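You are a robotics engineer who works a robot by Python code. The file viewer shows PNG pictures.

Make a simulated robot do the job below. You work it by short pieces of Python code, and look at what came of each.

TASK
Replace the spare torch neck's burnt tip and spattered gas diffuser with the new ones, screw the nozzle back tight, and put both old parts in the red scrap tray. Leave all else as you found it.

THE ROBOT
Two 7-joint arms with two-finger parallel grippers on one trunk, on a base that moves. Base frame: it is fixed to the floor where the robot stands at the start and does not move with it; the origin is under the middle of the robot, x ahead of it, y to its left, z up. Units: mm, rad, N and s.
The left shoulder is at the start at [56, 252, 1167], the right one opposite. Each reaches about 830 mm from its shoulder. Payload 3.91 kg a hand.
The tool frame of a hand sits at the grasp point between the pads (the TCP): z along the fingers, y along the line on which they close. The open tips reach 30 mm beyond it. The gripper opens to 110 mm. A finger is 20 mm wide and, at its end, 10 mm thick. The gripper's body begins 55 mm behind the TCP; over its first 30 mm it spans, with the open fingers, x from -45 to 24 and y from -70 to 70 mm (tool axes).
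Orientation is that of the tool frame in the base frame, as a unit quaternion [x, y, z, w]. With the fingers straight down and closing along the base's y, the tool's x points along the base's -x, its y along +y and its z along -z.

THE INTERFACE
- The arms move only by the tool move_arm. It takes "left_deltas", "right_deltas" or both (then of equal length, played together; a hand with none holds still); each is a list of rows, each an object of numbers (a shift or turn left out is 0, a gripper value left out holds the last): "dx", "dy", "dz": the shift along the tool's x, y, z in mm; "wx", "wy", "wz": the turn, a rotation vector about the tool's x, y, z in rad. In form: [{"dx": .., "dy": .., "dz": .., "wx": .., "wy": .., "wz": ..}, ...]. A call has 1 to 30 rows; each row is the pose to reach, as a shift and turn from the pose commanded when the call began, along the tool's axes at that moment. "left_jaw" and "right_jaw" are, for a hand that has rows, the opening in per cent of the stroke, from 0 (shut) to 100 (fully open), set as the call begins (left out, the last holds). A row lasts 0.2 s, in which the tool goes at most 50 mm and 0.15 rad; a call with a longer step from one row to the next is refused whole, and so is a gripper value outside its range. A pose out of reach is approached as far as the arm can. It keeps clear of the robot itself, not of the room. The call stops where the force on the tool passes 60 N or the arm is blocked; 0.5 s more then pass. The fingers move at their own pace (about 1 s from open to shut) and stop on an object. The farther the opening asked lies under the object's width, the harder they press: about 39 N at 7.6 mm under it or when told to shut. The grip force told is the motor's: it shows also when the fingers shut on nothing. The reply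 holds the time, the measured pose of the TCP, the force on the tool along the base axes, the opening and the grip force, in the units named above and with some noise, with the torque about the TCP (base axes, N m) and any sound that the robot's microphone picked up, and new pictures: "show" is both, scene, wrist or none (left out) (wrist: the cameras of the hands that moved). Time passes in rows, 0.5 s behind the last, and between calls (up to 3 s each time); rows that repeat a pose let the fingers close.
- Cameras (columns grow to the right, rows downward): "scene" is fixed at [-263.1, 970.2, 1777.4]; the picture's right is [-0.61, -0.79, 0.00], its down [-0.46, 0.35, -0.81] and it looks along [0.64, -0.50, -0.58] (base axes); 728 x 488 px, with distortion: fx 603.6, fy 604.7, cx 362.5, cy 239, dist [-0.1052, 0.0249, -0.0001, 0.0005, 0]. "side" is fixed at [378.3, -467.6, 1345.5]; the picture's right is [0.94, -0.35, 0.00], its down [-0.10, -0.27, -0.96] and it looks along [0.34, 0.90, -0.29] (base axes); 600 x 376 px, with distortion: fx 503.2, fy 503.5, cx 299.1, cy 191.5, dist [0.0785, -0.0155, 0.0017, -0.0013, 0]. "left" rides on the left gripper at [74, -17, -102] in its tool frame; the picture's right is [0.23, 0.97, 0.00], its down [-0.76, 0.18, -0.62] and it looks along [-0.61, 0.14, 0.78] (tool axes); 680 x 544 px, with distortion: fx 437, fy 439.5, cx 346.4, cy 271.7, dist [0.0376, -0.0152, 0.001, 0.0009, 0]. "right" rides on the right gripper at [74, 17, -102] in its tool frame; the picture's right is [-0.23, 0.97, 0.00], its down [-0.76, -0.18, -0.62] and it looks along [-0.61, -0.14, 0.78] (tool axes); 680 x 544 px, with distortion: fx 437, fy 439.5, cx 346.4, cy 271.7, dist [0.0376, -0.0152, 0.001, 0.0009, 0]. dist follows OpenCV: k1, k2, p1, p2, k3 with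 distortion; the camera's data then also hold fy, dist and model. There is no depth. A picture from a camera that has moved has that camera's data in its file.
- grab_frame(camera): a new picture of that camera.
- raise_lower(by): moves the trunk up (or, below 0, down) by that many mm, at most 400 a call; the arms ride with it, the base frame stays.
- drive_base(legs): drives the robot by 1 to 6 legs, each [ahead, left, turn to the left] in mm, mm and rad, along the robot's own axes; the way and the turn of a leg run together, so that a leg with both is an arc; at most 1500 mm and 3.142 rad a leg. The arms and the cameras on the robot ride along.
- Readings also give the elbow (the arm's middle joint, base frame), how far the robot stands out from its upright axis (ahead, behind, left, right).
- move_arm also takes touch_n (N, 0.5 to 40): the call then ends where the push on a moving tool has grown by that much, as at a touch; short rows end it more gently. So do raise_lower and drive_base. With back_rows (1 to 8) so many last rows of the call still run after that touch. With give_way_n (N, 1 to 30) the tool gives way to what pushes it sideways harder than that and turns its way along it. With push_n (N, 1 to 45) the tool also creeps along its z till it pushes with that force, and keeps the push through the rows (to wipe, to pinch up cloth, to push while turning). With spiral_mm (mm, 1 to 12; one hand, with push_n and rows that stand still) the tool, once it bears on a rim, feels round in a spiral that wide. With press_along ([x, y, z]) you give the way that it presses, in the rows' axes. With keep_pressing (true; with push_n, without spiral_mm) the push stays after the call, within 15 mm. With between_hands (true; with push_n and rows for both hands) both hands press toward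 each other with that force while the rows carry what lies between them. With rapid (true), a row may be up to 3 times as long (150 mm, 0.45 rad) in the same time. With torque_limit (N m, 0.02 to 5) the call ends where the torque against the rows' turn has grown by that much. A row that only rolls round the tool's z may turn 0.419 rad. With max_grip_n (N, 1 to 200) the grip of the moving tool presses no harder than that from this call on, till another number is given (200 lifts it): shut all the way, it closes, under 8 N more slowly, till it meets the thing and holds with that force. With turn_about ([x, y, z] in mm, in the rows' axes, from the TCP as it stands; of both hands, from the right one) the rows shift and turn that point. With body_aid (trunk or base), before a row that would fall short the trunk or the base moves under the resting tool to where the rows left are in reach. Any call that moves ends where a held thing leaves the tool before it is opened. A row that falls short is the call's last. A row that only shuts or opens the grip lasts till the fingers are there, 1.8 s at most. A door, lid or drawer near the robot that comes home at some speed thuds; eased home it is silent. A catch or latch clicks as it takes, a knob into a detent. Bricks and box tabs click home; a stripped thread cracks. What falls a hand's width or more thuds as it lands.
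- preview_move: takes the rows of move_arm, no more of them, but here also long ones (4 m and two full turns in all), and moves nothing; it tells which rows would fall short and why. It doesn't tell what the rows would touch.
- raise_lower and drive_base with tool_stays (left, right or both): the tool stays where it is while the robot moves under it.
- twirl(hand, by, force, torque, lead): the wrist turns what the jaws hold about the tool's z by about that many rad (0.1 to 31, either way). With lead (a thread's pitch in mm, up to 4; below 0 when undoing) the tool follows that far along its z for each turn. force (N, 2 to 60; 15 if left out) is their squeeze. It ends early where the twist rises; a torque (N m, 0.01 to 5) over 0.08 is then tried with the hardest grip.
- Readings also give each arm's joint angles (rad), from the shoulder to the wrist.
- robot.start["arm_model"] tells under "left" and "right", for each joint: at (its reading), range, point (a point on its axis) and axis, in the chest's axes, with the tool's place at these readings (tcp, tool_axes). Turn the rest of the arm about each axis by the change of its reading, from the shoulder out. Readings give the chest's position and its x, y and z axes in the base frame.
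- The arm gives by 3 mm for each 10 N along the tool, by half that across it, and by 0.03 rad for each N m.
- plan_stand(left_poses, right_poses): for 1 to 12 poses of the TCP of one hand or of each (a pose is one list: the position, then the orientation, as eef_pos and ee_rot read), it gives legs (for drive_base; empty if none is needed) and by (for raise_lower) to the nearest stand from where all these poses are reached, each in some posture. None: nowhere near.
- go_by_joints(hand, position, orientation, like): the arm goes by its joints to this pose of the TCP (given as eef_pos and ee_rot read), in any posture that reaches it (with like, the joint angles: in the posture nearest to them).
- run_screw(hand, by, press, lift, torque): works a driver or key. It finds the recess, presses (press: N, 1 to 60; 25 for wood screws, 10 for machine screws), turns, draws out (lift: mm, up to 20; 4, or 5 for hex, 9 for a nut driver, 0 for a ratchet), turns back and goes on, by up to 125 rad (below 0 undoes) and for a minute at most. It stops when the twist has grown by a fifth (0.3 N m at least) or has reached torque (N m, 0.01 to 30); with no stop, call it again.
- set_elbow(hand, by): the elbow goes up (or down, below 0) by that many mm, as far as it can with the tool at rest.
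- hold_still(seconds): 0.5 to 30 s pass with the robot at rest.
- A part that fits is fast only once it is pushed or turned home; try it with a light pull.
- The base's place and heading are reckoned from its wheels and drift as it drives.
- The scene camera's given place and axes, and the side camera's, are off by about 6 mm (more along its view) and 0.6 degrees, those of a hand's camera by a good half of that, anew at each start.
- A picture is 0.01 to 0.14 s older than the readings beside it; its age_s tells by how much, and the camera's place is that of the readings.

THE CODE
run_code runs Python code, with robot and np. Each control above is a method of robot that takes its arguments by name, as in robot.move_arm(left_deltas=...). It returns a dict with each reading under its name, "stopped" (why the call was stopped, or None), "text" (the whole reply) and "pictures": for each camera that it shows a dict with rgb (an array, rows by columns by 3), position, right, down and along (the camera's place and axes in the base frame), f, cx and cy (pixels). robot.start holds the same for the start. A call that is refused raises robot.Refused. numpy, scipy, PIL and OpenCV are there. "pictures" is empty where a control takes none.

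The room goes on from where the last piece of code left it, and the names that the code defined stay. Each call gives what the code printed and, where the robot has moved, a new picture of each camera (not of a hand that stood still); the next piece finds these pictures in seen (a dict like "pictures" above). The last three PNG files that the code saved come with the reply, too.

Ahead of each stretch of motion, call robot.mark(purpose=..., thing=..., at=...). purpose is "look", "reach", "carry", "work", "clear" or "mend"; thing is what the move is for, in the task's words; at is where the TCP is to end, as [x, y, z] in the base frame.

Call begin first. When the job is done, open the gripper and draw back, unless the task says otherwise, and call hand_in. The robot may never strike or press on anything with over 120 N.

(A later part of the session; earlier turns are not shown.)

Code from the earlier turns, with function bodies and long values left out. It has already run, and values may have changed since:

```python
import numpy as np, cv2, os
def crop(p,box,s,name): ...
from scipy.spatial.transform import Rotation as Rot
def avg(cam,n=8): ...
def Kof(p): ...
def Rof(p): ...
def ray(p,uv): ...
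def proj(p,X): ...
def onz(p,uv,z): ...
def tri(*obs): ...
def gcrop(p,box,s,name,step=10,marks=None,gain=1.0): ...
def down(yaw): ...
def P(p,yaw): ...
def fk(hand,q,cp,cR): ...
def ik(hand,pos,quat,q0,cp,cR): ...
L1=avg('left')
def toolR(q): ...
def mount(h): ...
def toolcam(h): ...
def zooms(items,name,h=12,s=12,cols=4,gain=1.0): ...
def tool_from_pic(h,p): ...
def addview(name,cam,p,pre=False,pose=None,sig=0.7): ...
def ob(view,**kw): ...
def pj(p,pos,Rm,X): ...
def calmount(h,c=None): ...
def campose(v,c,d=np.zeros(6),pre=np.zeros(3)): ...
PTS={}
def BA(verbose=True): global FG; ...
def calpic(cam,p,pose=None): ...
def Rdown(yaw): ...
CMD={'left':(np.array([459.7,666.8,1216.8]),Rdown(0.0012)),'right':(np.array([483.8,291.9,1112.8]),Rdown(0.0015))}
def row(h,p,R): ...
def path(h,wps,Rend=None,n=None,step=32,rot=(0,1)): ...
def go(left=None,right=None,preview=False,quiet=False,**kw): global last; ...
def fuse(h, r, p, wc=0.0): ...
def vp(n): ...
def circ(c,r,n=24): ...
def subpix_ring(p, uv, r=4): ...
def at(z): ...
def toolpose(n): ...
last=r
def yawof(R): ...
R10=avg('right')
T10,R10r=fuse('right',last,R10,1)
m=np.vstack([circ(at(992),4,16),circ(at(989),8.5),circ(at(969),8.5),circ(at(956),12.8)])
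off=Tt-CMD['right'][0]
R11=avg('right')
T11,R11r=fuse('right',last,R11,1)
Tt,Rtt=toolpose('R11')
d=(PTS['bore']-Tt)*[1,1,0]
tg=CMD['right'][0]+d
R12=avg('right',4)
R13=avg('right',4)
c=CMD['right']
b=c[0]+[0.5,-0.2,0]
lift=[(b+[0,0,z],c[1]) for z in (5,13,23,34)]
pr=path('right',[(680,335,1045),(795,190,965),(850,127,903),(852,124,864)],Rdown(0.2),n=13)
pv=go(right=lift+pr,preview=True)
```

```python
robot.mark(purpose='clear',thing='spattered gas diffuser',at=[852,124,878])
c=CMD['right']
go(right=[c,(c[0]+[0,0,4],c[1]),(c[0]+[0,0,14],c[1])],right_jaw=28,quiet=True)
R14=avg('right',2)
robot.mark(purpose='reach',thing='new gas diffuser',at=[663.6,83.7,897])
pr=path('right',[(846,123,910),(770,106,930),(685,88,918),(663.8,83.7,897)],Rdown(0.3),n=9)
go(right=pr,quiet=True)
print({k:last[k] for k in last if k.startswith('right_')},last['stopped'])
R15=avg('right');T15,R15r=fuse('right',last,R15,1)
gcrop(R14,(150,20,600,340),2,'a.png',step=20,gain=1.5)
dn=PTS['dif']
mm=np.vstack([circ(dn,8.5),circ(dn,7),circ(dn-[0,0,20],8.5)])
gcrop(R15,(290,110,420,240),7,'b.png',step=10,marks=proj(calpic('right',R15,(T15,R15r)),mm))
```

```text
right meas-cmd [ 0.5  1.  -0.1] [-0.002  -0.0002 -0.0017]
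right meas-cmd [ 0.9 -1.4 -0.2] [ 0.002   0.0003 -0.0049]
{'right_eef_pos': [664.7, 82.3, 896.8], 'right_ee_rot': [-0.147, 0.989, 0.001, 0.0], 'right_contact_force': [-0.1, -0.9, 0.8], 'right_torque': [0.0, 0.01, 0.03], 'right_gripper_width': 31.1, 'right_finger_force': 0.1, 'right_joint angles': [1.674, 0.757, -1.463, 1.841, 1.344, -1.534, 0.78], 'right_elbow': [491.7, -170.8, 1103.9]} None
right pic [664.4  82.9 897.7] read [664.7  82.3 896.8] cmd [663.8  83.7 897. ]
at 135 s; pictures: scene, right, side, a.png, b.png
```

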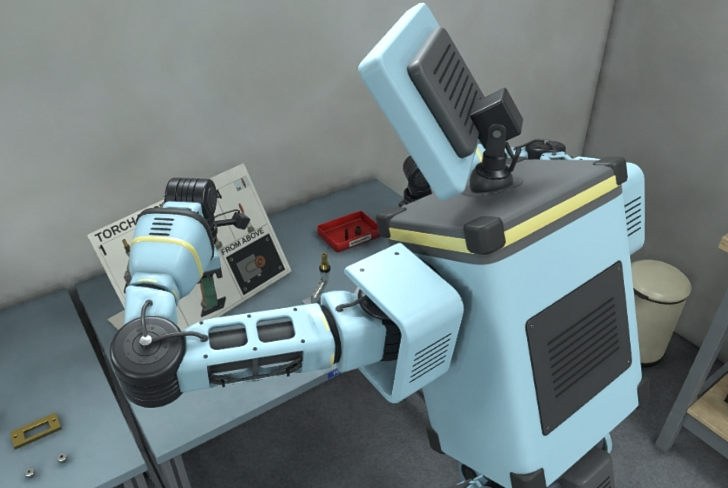

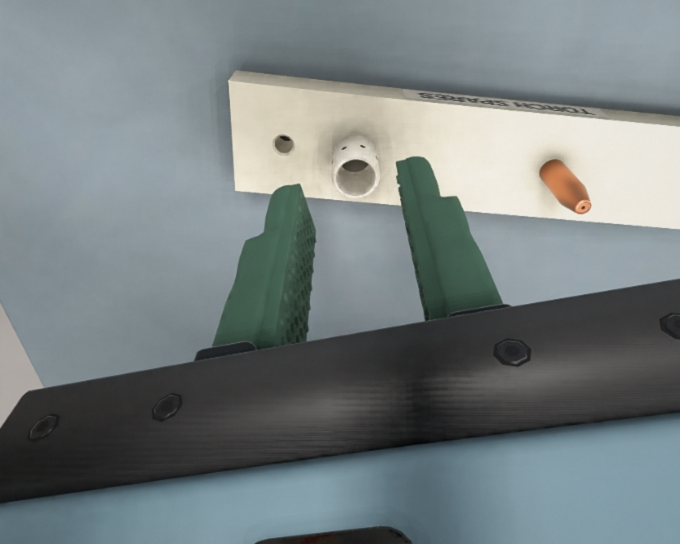

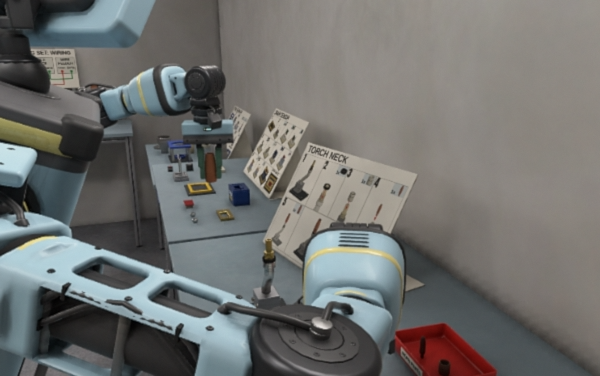

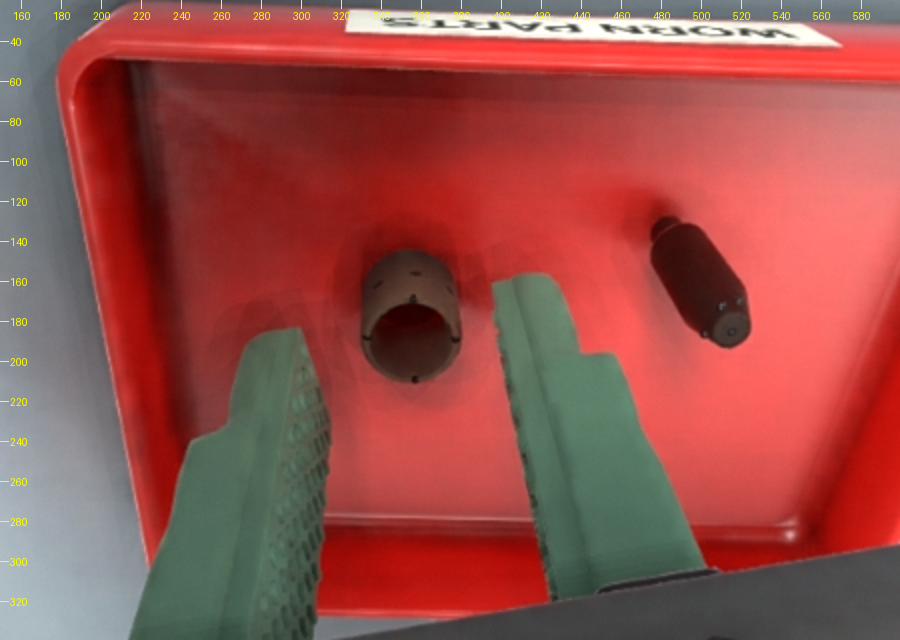

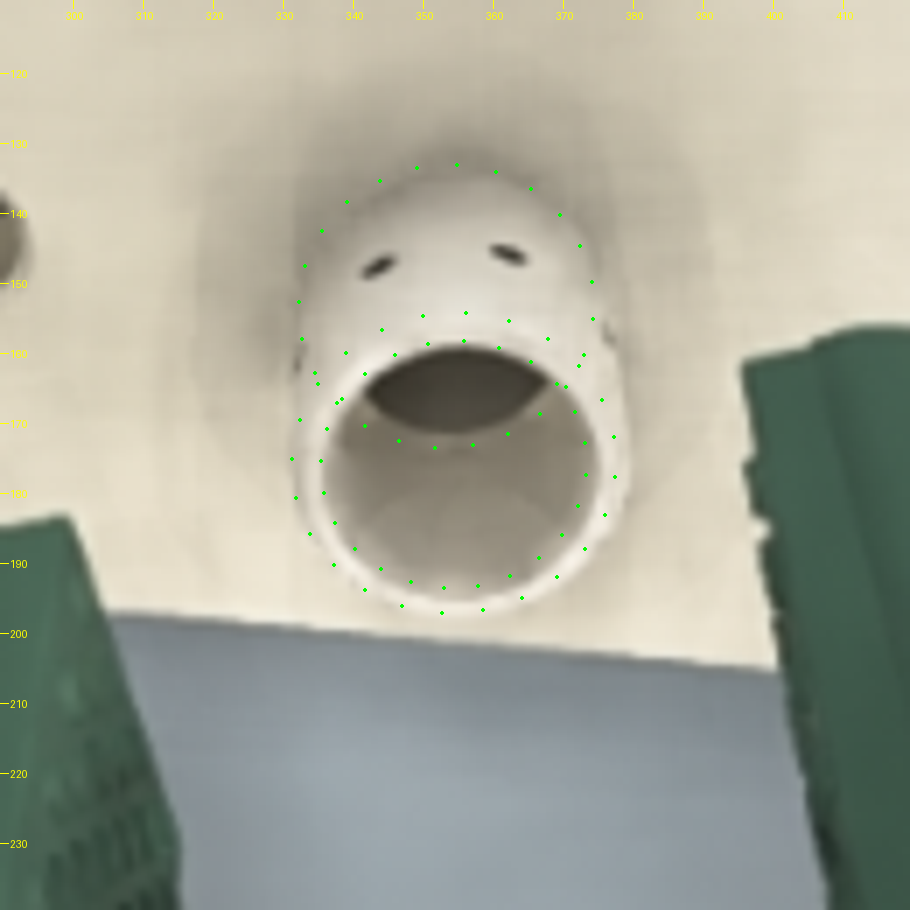

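```python
addview('R15','right',R15,pose=(T15,R15r),sig=0.6)
it=[(R15,(229,79.5),'stNR'),(R15,(235,191),'stFR'),(R15,(583,206),'tip')]
zooms(it,'a.png')
ob('R15',dif=(355.1,177.0,.4),tip=(583.3,206.3,.7),stNR=(228.6,79.5,.8),stFR=(234.8,191,.8))
BA(False)
Tt,Rtt=toolpose('R15');print('tool',Tt,Rtt[:,2],'dif',PTS['dif'],'in tool',Rtt.T@(PTS['dif']-Tt),'tip',PTS['tip'])
off=Tt-CMD['right'][0];print('off',off)
tg=np.array([PTS['dif'][0],PTS['dif'][1],866.8])-off*[0.5,0.5,0]
robot.mark(purpose='reach',thing='new gas diffuser',at=tg.round(1).tolist())
go(right=path('right',[tg],n=4),quiet=True)
print({k:last[k] for k in last if k.startswith('right_')},last['stopped'])
R16=avg('right');T16,R16r=fuse('right',last,R16,1)
# where a centred diffuser would show (tool frame)
def rcam(h='right'):
    t,R=calmount(h);p=dict(L1);p.update(position=t,right=R[0],down=R[1],along=R[2]);return p
mt=np.vstack([circ((0,0,14.5),8.6),circ((0,0,14.5),7.2),circ((0,0,34.2),8.6)])
gcrop(R16,(290,140,420,270),7,'b.png',step=10,marks=proj(rcam(),mt))
```

```text
tool [664.18719886  82.86849746 897.16031287] [-1.05087638e-04  1.89552066e-03 -9.99998198e-01] dif [663.63227842  83.91995318 852.35213291] in tool [ 0.24505084  1.08482335 44.81015059] tip [665.63627966 165.66838629 862.44528272]
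off [ 0.38719886 -0.83150254  0.16031287]
right meas-cmd [-0.4  0.4  0. ] [ 0.0037  0.0026 -0.0049]
{'right_eef_pos': [663.0, 84.7, 866.8], 'right_ee_rot': [-0.147, 0.989, 0.002, -0.001], 'right_contact_force': [0.6, -1.1, 0.0], 'right_torque': [0.02, 0.0, 0.02], 'right_gripper_width': 31.1, 'right_finger_force': 0.0, 'right_joint angles': [1.623, 0.738, -1.482, 1.806, 1.293, -1.489, 0.771], 'right_elbow': [493.2, -168.7, 1084.6]} None
right pic [663.7  86.1 867. ] read [663.   84.7 866.8] cmd [663.4  84.3 866.8]
at 137 s; pictures: scene, right, side, a.png, b.png
```

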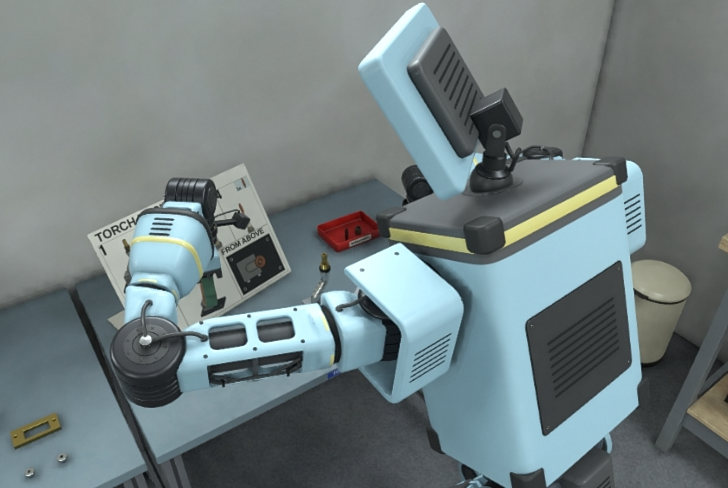

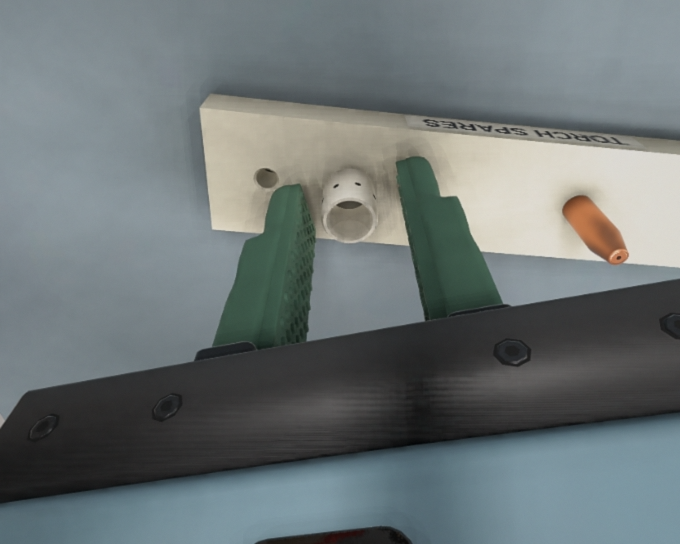

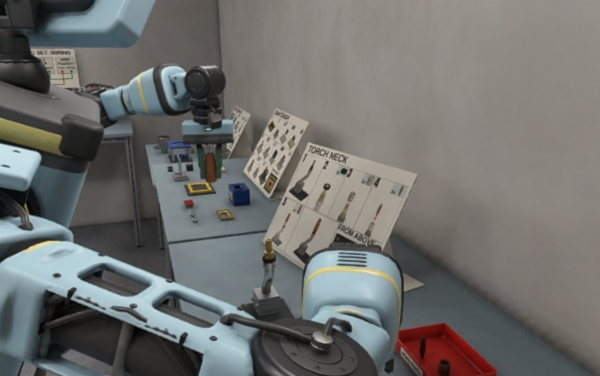

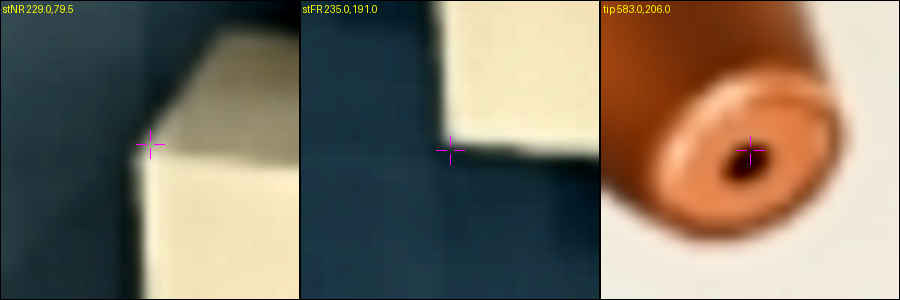

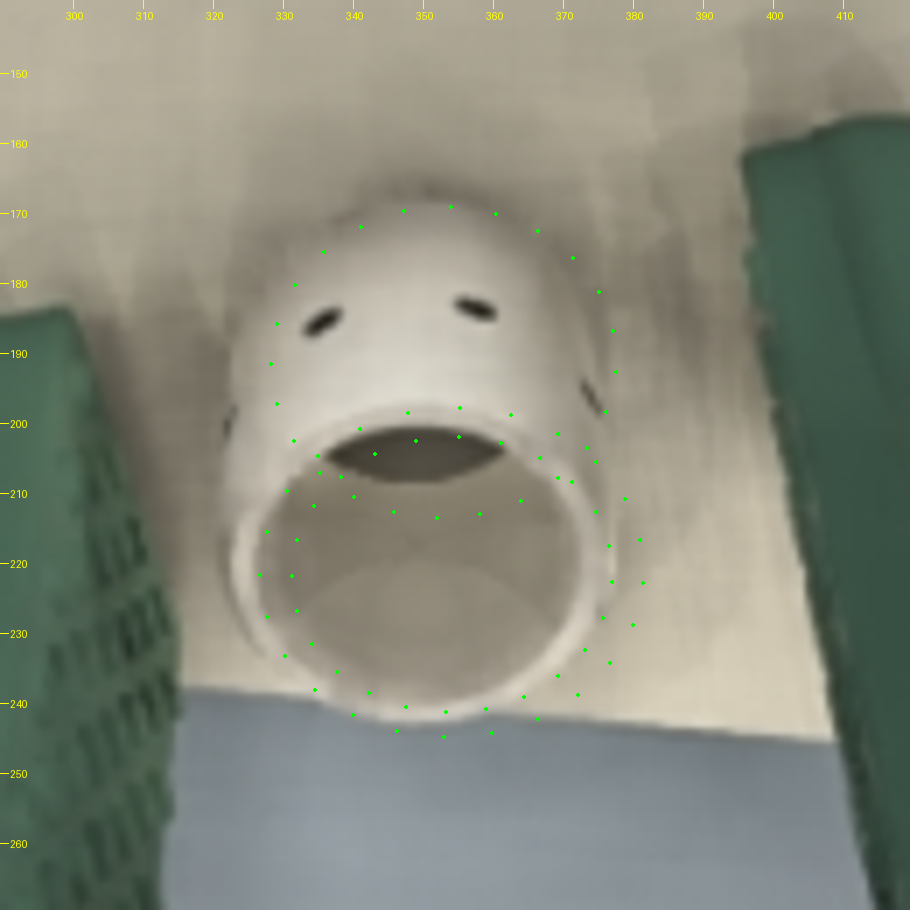

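```python
def tool_on_z(uv,z,h='right'): return onz(rcam(h),uv,z)
e=tool_on_z((349.5,220),14.5);print(e)
c=CMD['right'];tg=c[0]+c[1]@np.array([e[0],e[1],0])*0.85
pr=path('right',[tg],n=2)
go(right=pr+[pr[-1]]*3,right_jaw=0,max_grip_n=20,quiet=True)
print({k:last[k] for k in last if k.startswith('right_') and 'joint' not in k},last['stopped'])
R17=avg('right',4)
gcrop(R17,(290,140,420,270),5,'a.png',step=10,marks=proj(rcam(),mt))
c=CMD['right'];B=PTS['bore'].copy()
pr=path('right',[c[0]+[0,0,25],(660,125,975),(642,290,1055),(634.5,375,1052),(B[0],B[1],1036)],Rdown(0.3),n=15)
pv=go(right=pr,preview=True)
print(np.array([p[0] for p in pr]).round())
```

```text
[ 1.12419231 -1.2094327  14.5       ]
right meas-cmd [0.3 0.3 0.7] [ 0.002   0.0003 -0.0049]
{'right_eef_pos': [663.1, 83.4, 867.5], 'right_ee_rot': [-0.147, 0.989, 0.001, 0.0], 'right_contact_force': [0.4, -0.3, 0.0], 'right_mean force': [0.03, -0.29, 0.07], 'right_torque': [-0.01, 0.0, 0.01], 'right_gripper_width': 17.0, 'right_finger_force': 18.6, 'right_elbow': [490.8, -171.3, 1090.2]} None
every row is in reach
[[ 663.   83.  880.]
 [ 663.   84.  899.]
 [ 662.   90.  923.]
 [ 662.  104.  948.]
 [ 660.  123.  973.]
 [ 658.  148.  996.]
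 [ 655.  178. 1017.]
 [ 651.  209. 1034.]
 [ 647.  243. 1047.]
 [ 643.  276. 1054.]
 [ 640.  308. 1055.]
 [ 638.  337. 1054.]
 [ 635.  361. 1053.]
 [ 634.  378. 1048.]
 [ 634.  382. 1036.]]
at 138 s; pictures: scene, right, side, a.png
```

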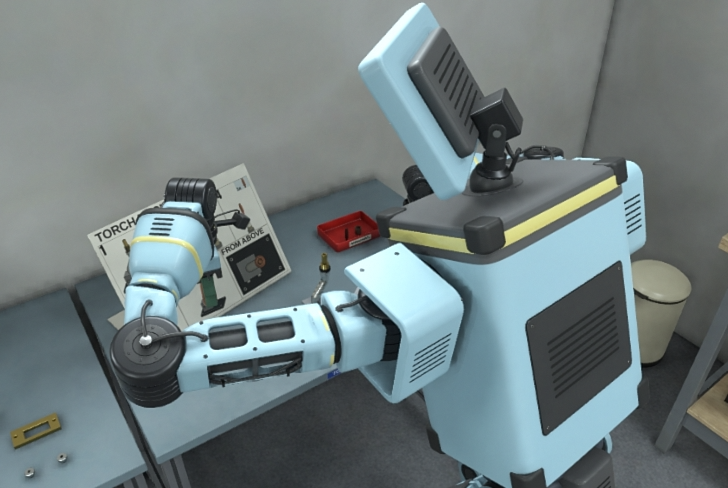

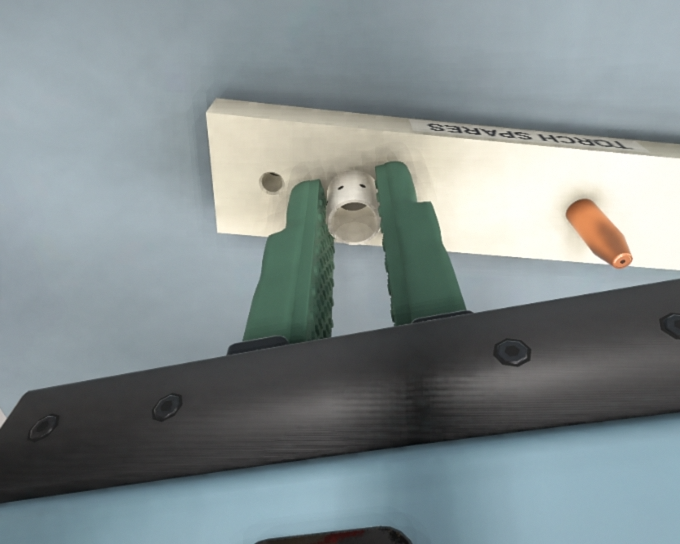

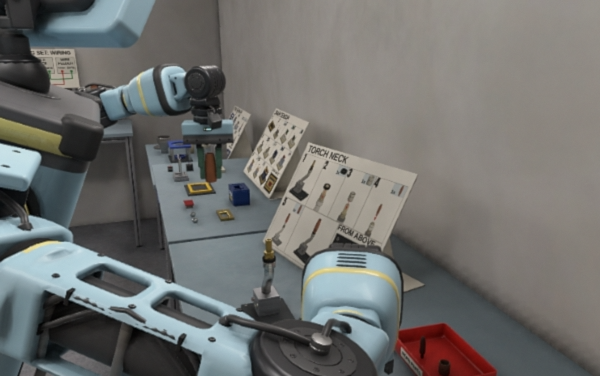

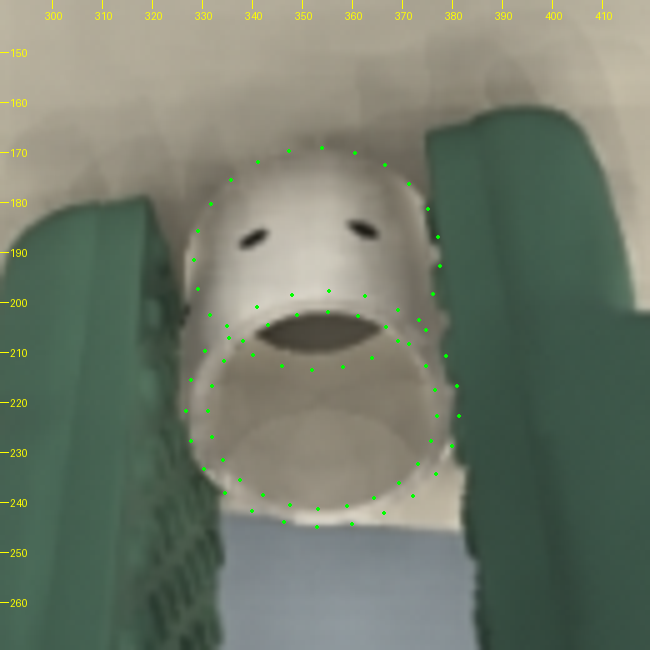

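```python
robot.mark(purpose='carry',thing='new gas diffuser',at=[634.2,382.1,1036])
go(right=pr,quiet=True)
print({k:last[k] for k in last if k.startswith('right_')},last['stopped'])
R18=avg('right');T18,R18r=fuse('right',last,R18,1)
addview('R18','right',R18,pose=(T18,R18r),sig=0.6)
q=calpic('right',R18,(T18,R18r))
ob('R18',sFR=subpix_ring(R18,proj(q,PTS['sFR']),3.5),sNL=subpix_ring(R18,proj(q,PTS['sNL']),4))
BA(False)
Tt,Rtt=toolpose('R18');print('tool',Tt,Rtt[:,2],'bore',PTS['bore'],'in tool',Rtt.T@(PTS['bore']-Tt))
ax=PTS['bore'].copy()
mn=np.vstack([circ(at(991.7),5.8),circ(at(968.7),9.2),circ(at(956),12.8),circ(at(951),12.8)])
gcrop(R18,(290,90,420,260),6,'b.png',step=10,marks=np.vstack([proj(vp('R18'),mn),proj(rcam(),mt)]))
```

```text
right meas-cmd [0.7 0.6 0.6] [ 0.002   0.0003 -0.0049]
{'right_eef_pos': [635.0, 382.7, 1036.6], 'right_ee_rot': [-0.147, 0.989, 0.001, 0.0], 'right_contact_force': [0.3, 0.4, 0.0], 'right_torque': [-0.02, -0.01, 0.0], 'right_gripper_width': 17.0, 'right_finger_force': 18.2, 'right_joint angles': [1.997, -0.061, -1.447, 1.391, 1.576, -1.695, 1.159], 'right_elbow': [568.9, 82.1, 1186.8]} None
right pic [ 635.5  383.6 1037.9] read [ 635.   382.7 1036.6] cmd [ 634.3  382.1 1036. ]
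tool [ 635.09090932  382.84968777 1036.67618981] [-6.90877068e-04  2.55717398e-03 -9.99996492e-01] bore [634.24087922 382.12483527 991.72580375] in tool [ 1.02838711 -0.56426884 44.94896206]
at 142 s; pictures: scene, right, side, b.png
```

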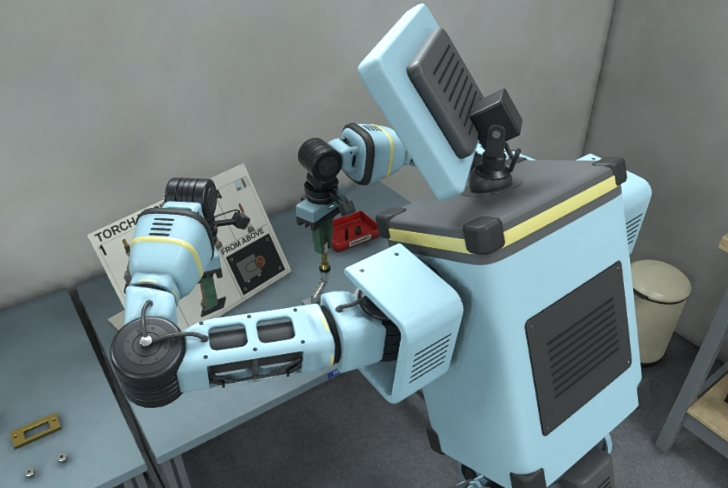

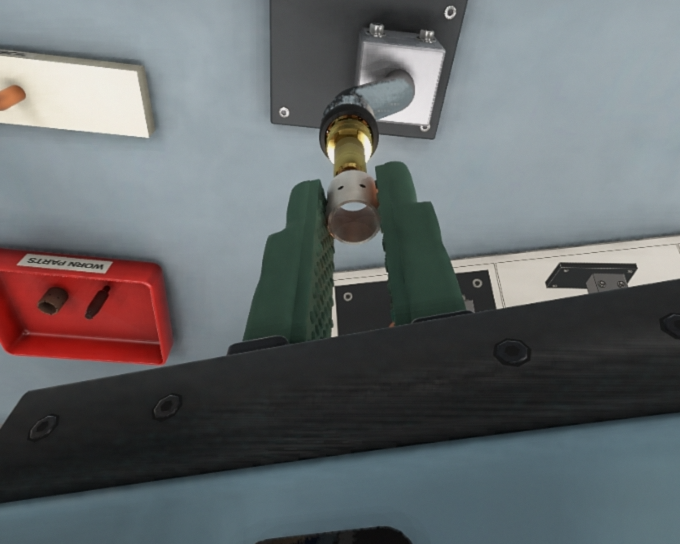

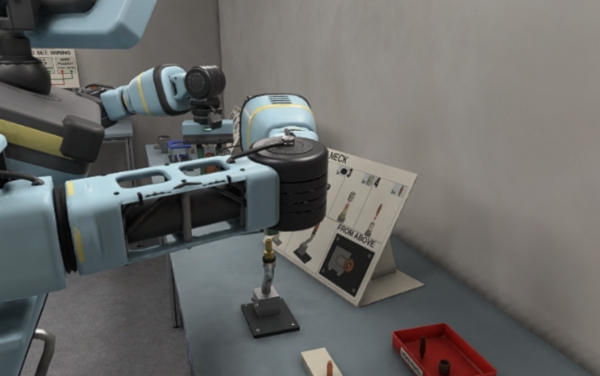

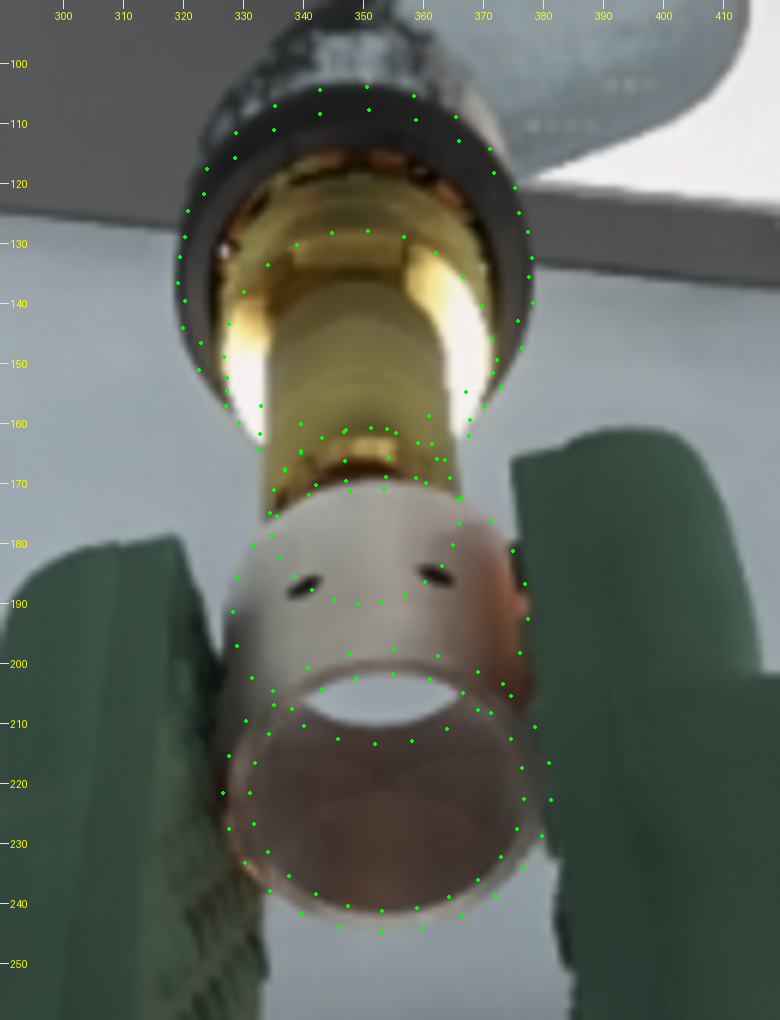

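```python
c=CMD['right'];b=c[0]+[-0.7,-0.5,0]
zs=[1032,1028,1024,1020,1015,1010,1006,1004,1002.5,1001.2,1000]
robot.mark(purpose='carry',thing='new gas diffuser',at=[round(b[0],1),round(b[1],1),1002])
go(right=[(np.array([b[0],b[1],z]),c[1]) for z in zs],touch_n=5)
R19=avg('right',4)
gcrop(R19,(280,120,430,290),5,'b.png',step=10,gain=1.2)
```

```text
clock: 144.1
left_eef_pos: [585.7, 673.3, 1075.9]
left_ee_rot: [-0.621, 0.784, 0.001, 0.001]
left_contact_force: [0.2, -0.6, -0.5]
left_torque: [-0.02, -0.03, 0.04]
left_gripper_width: 25.4
left_finger_force: 31.1
left_joint angles: [2.077, 1.33, -1.403, 2.053, 1.723, -1.801, 2.08]
left_elbow: [344.6, 853.7, 1193.2]
right_eef_pos: [635.5, 381.2, 1002.1]
right_ee_rot: [-0.147, 0.989, 0.002, 0.001]
right_contact_force: [1.7, 2.8, 3.0]
right_torque: [0.06, -0.08, 0.01]
right_gripper_width: 17.0
right_finger_force: 18.1
right_joint angles: [1.951, -0.049, -1.499, 1.415, 1.539, -1.635, 1.166]
right_elbow: [570.2, 79.2, 1172.7]
right joints allow a turn about the tool's z of: [1.92, -4.014]
trunk travel left (down, up): [-436.0, 78.0]
robot x, y, heading: [187.0, 285.8, 0.001]
stands out: [496.0, 280.0, 638.0, 309.0]
chest position: [222.8, 285.4, 1183.4]
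chest axes: [[0.9219, 0.0013, -0.3873], [-0.0015, 1.0, -0.0003], [0.3873, 0.0008, 0.9219]]
right meas-cmd [ 1.9 -0.4  2.1] [ 0.0043 -0.0014 -0.0049]
at 144 s; pictures: scene, right, side, b.png
```

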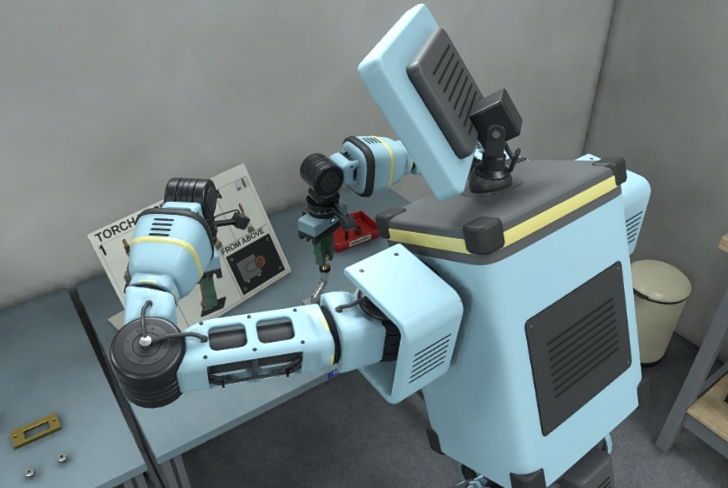

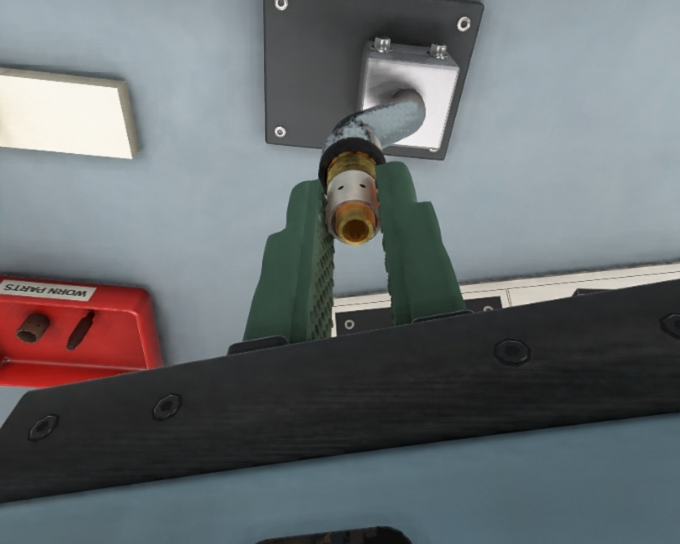

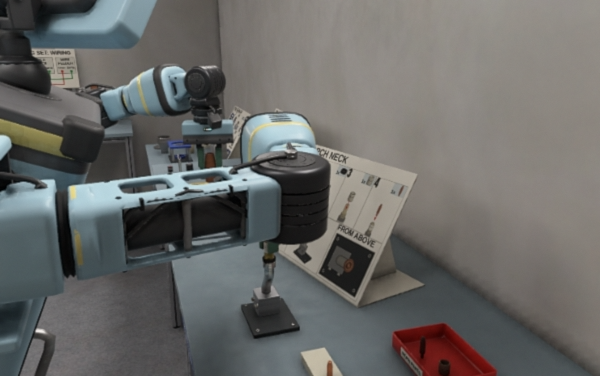

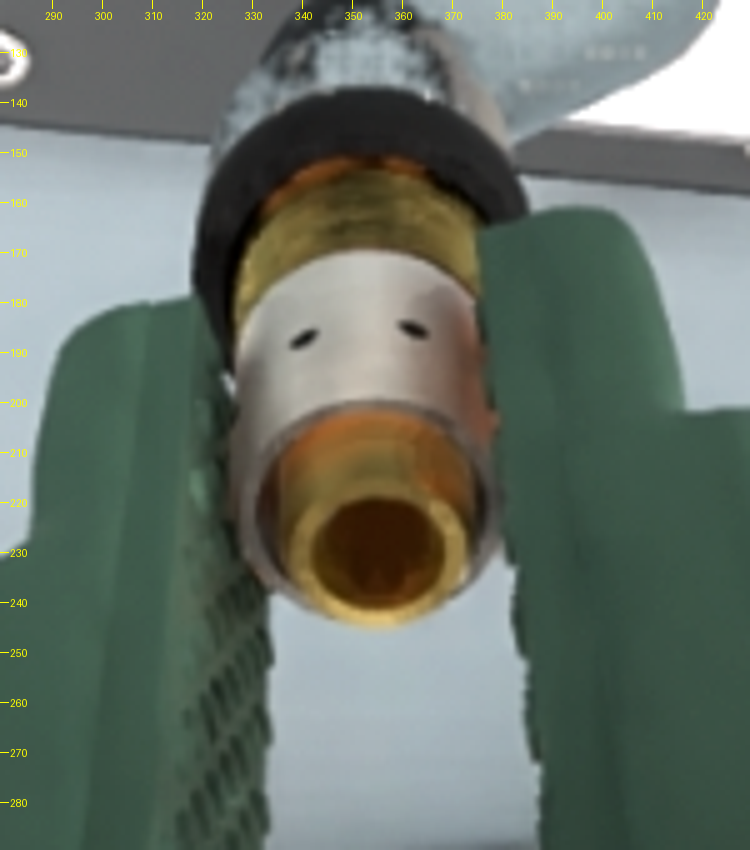

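```python
c=CMD['right']
robot.mark(purpose='clear',thing='new gas diffuser',at=[634,382,1040])
go(right=[(c[0]+[0.3,0.4,1],c[1])]*2+[(c[0]+[0.3,0.4,z],c[1]) for z in (8,22,38)],right_jaw=27,quiet=True)
R20=avg('right',4)
gcrop(R20,(290,90,420,240),5,'a.png',step=10,gain=1.2)
tp=PTS['tip'].copy()
robot.mark(purpose='reach',thing='new tip',at=[665.6,165.7,903])
pr=path('right',[(638,335,1042),(655,215,985),(665,168,925),(tp[0],tp[1],903)],Rdown(1.0),n=11)
go(right=pr,right_jaw=20,quiet=True)
print({k:last[k] for k in last if k.startswith('right_')},last['stopped'])
R21=avg('right');T21,R21r=fuse('right',last,R21,1)
q=calpic('right',R21,(T21,R21r))
gcrop(R21,(300,110,410,220),8,'b.png',step=10,marks=proj(q,np.vstack([circ(tp,2.7,12),circ(tp-[0,0,7],4.5,16),circ(tp-[0,0,29.6],4.5,16)])))
it=[(R21,proj(q,PTS[n]),n) for n in('stNL','stFL','stNR','stFR','tip')];print([(x[2],x[1].round(1)) for x in it])
zooms([x for x in it if 0<x[1][0]<680 and 0<x[1][1]<400],'c.png')
```

```text
right meas-cmd [-0.5  0.8 -0.1] [ 0.0043 -0.0014 -0.0029]
right meas-cmd [-1.2 -0.5 -0.2] [0.0062 0.0011 0.0016]
{'right_eef_pos': [664.4, 165.2, 902.8], 'right_ee_rot': [-0.48, 0.877, 0.003, 0.001], 'right_contact_force': [0.2, -0.1, -1.0], 'right_torque': [-0.02, -0.03, 0.0], 'right_gripper_width': 22.5, 'right_finger_force': 0.0, 'right_joint angles': [1.787, 0.546, -1.581, 1.773, 1.398, -1.497, 0.236], 'right_elbow': [534.3, -115.9, 1120.0]} None
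right pic [663.3 166.4 903.6] read [664.4 165.2 902.8] cmd [665.6 165.7 903. ]
[('stNL', array([498.5, 236.8])), ('stFL', array([424.1, 286.6])), ('stNR', array([  61.8, -257.8])), ('stFR', array([  -8.4, -103.3])), ('tip', array([349.6, 185.3]))]
at 148 s; pictures: scene, right, side, a.png, b.png, c.png
```

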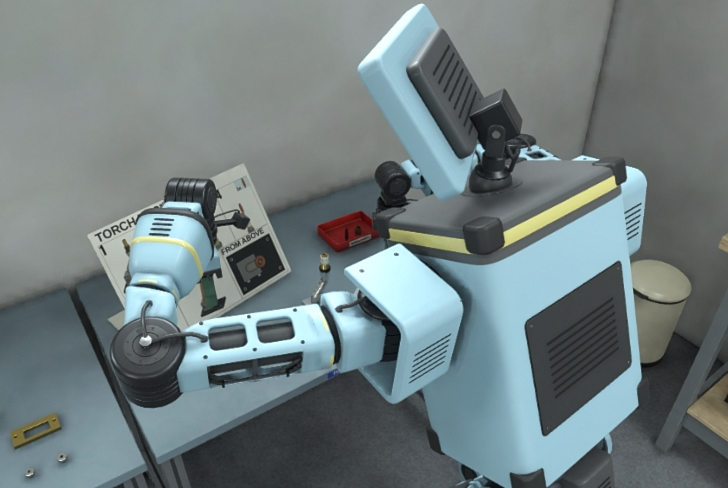

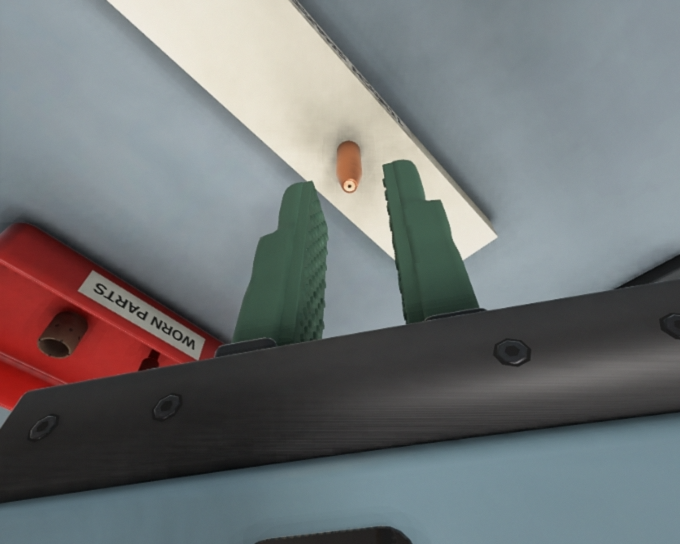

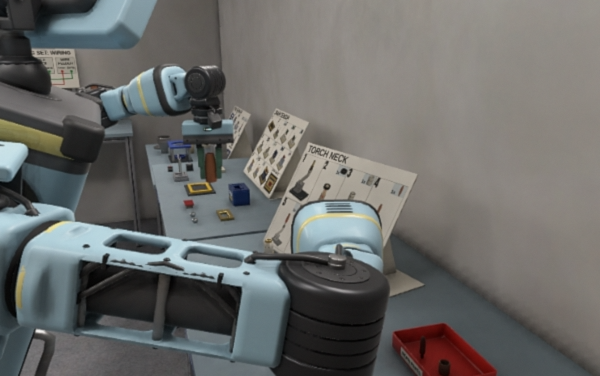

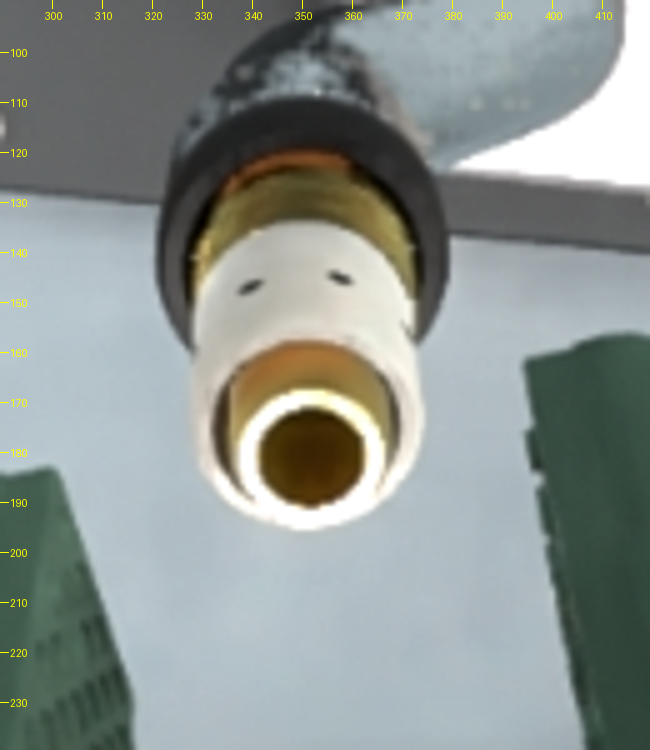

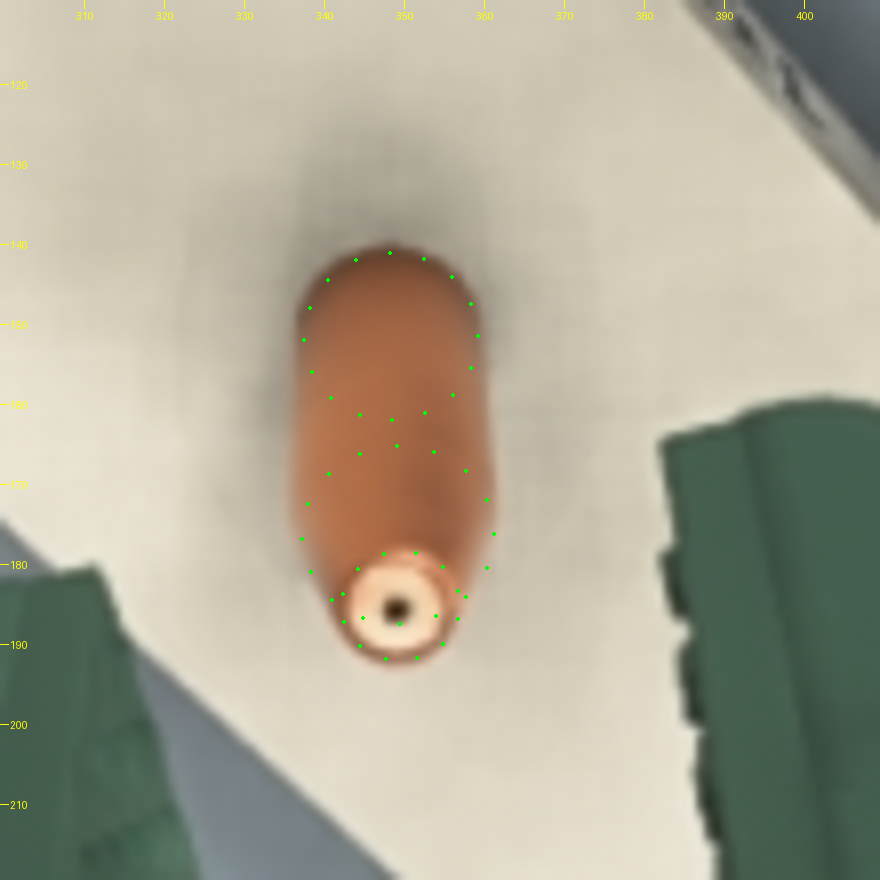

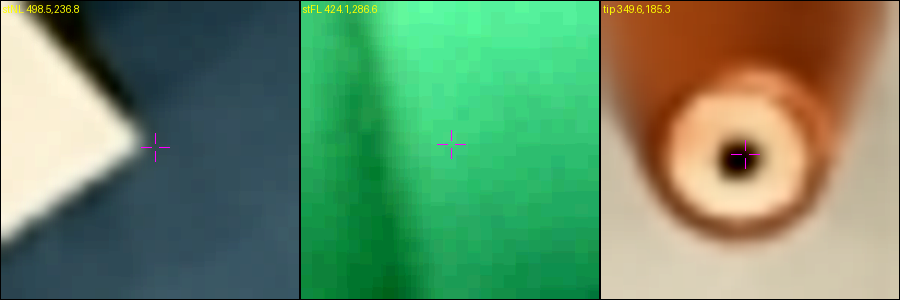

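```python
addview('R21','right',R21,pose=(T21,R21r),sig=0.7)
ob('R21',tip=(349.1,185.7,.4),stNL=(497.7,236.6))
ob('R15',tip=(582.7,207.2),stNR=(228,80.2),stFR=(234.5,190.5))
BA(False)
Tt,Rtt=toolpose('R21');print('tool',Tt,Rtt[:,2],'tip',PTS['tip'],'in tool',Rtt.T@(PTS['tip']-Tt))
off=Tt-CMD['right'][0];print('off',off)
tg=np.array([PTS['tip'][0],PTS['tip'][1],866.2])-off*[0.6,0.6,0]
Rg=Rot.from_rotvec([-0.004,0,0]).as_matrix()@Rdown(1.0)
robot.mark(purpose='reach',thing='new tip',at=tg.round(1).tolist())
go(right=path('right',[tg],Rg,n=4),quiet=True)
print({k:last[k] for k in last if k.startswith('right_')},last['stopped'])
R22=avg('right')
mtip=np.vstack([circ((0,0,3.7),2.7,12),circ((0,0,3.7),0.01,1),circ((0,0,33.5),4.6,16)])
gcrop(R22,(300,160,410,270),8,'b.png',step=10,marks=proj(rcam(),mtip))
```

```text
tool [664.2778541  165.75627634 903.26088921] [-0.00183762  0.00384125 -0.99999093] tip [665.72149174 165.64579054 862.48436888] in tool [-0.59629623 -1.42190878 40.77307339]
off [-1.35203555  0.09203219  0.26088921]
right meas-cmd [-0.2  1.  -0.9] [ 0.0102  0.0011 -0.0011]
{'right_eef_pos': [666.3, 166.6, 865.3], 'right_ee_rot': [-0.479, 0.878, 0.003, 0.001], 'right_contact_force': [0.5, -0.1, 0.3], 'right_torque': [0.02, -0.01, -0.01], 'right_gripper_width': 22.5, 'right_finger_force': 0.1, 'right_joint angles': [1.724, 0.531, -1.607, 1.726, 1.339, -1.445, 0.218], 'right_elbow': [533.0, -111.1, 1104.4]} None
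at 149 s; pictures: scene, right, side, b.png
```

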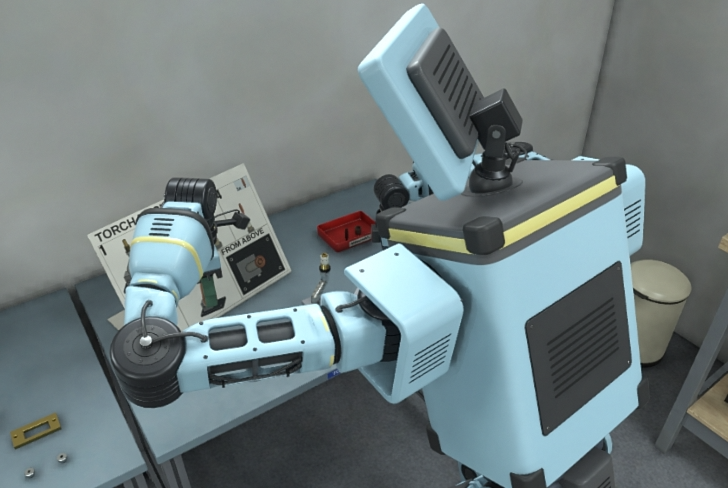

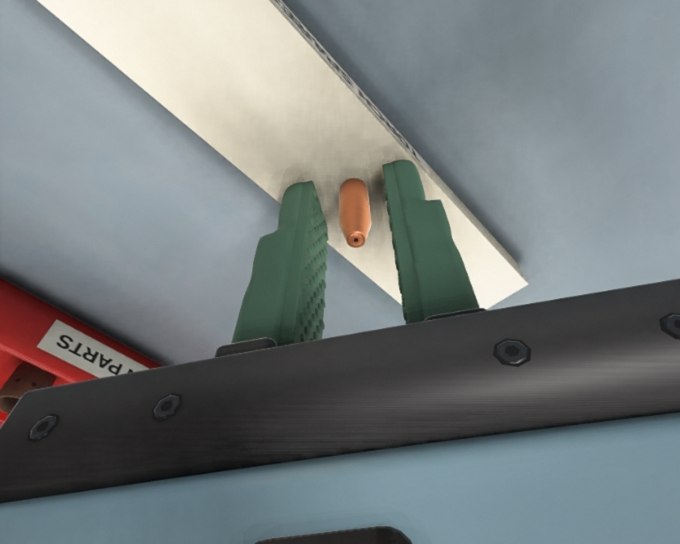

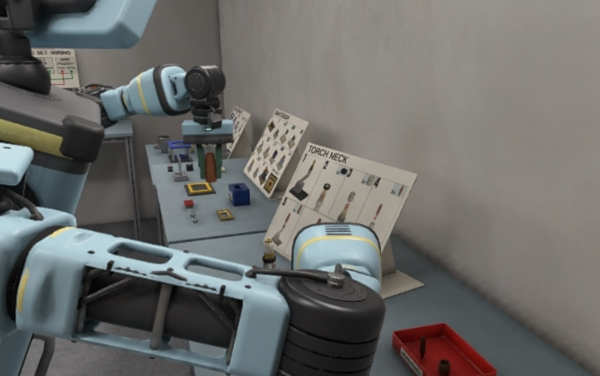

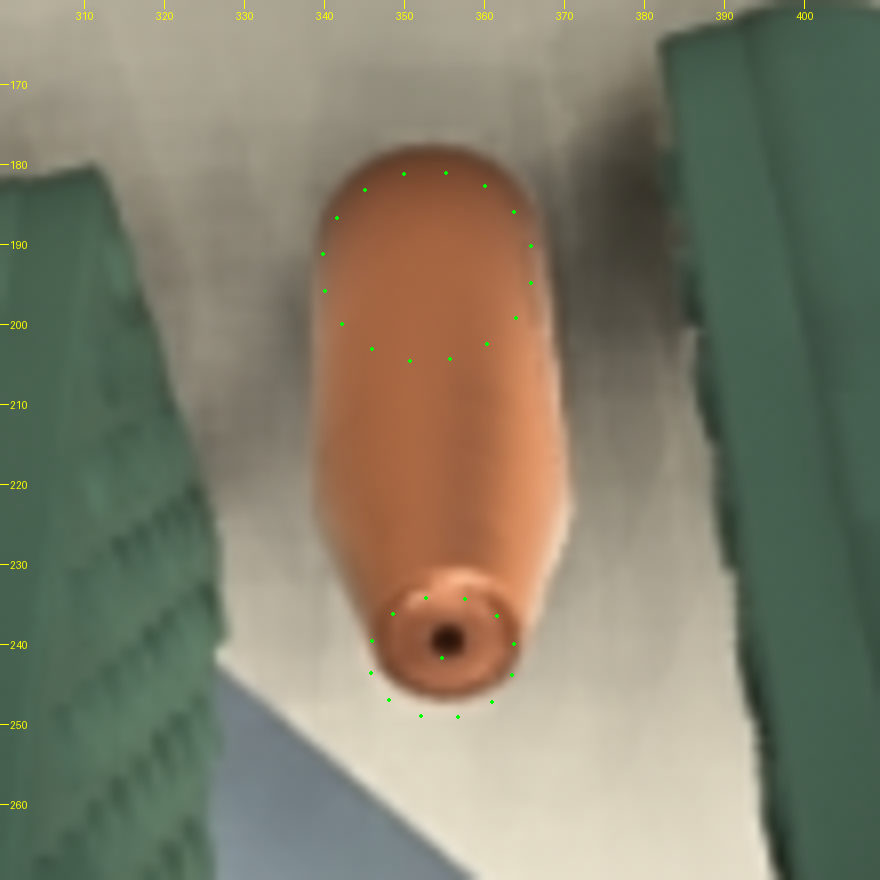

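```python
e=tool_on_z((355.5,239.4),3.6);print(e)
c=CMD['right'];tg=c[0]+c[1]@np.array([e[0],e[1],0])*0.9
pr=path('right',[tg],n=2)
go(right=pr+[pr[-1]]*3,right_jaw=0,max_grip_n=25,quiet=True)
print({k:last[k] for k in last if k.startswith('right_') and 'joint' not in k},last['stopped'])
R23=avg('right',4)
gcrop(R23,(300,160,410,270),6,'a.png',step=10,marks=proj(rcam(),mtip))
c=CMD['right'];B=PTS['bore'].copy()
lift=[(c[0]+[0,0,z],c[1]) for z in (3,9,18)]
CMD['right']=lift[-1]
pr=path('right',[c[0]+[0,0,45],(660,200,985),(644,310,1058),(634.6,376,1058),(B[0]-.4,B[1]-.3,1042)],Rot.from_rotvec([-0.002,0,0]).as_matrix()@Rdown(2.3),n=15,rot=(0,0.96))
CMD['right']=c;pr=lift+pr
pv=go(right=pr,preview=True)
```

```text
[0.84558568 0.39310611 3.6       ]
right meas-cmd [ 0.6  1.5 -1.1] [ 0.0102  0.0011 -0.0011]
{'right_eef_pos': [666.4, 166.6, 865.1], 'right_ee_rot': [-0.479, 0.878, 0.003, 0.001], 'right_contact_force': [-0.6, -0.8, 0.4], 'right_mean force': [-0.33, -0.33, -0.08], 'right_torque': [0.01, -0.03, 0.0], 'right_gripper_width': 8.7, 'right_finger_force': 25.3, 'right_elbow': [533.0, -111.1, 1104.4]} None
every row is in reach
at 151 s; pictures: scene, right, side, a.png
```

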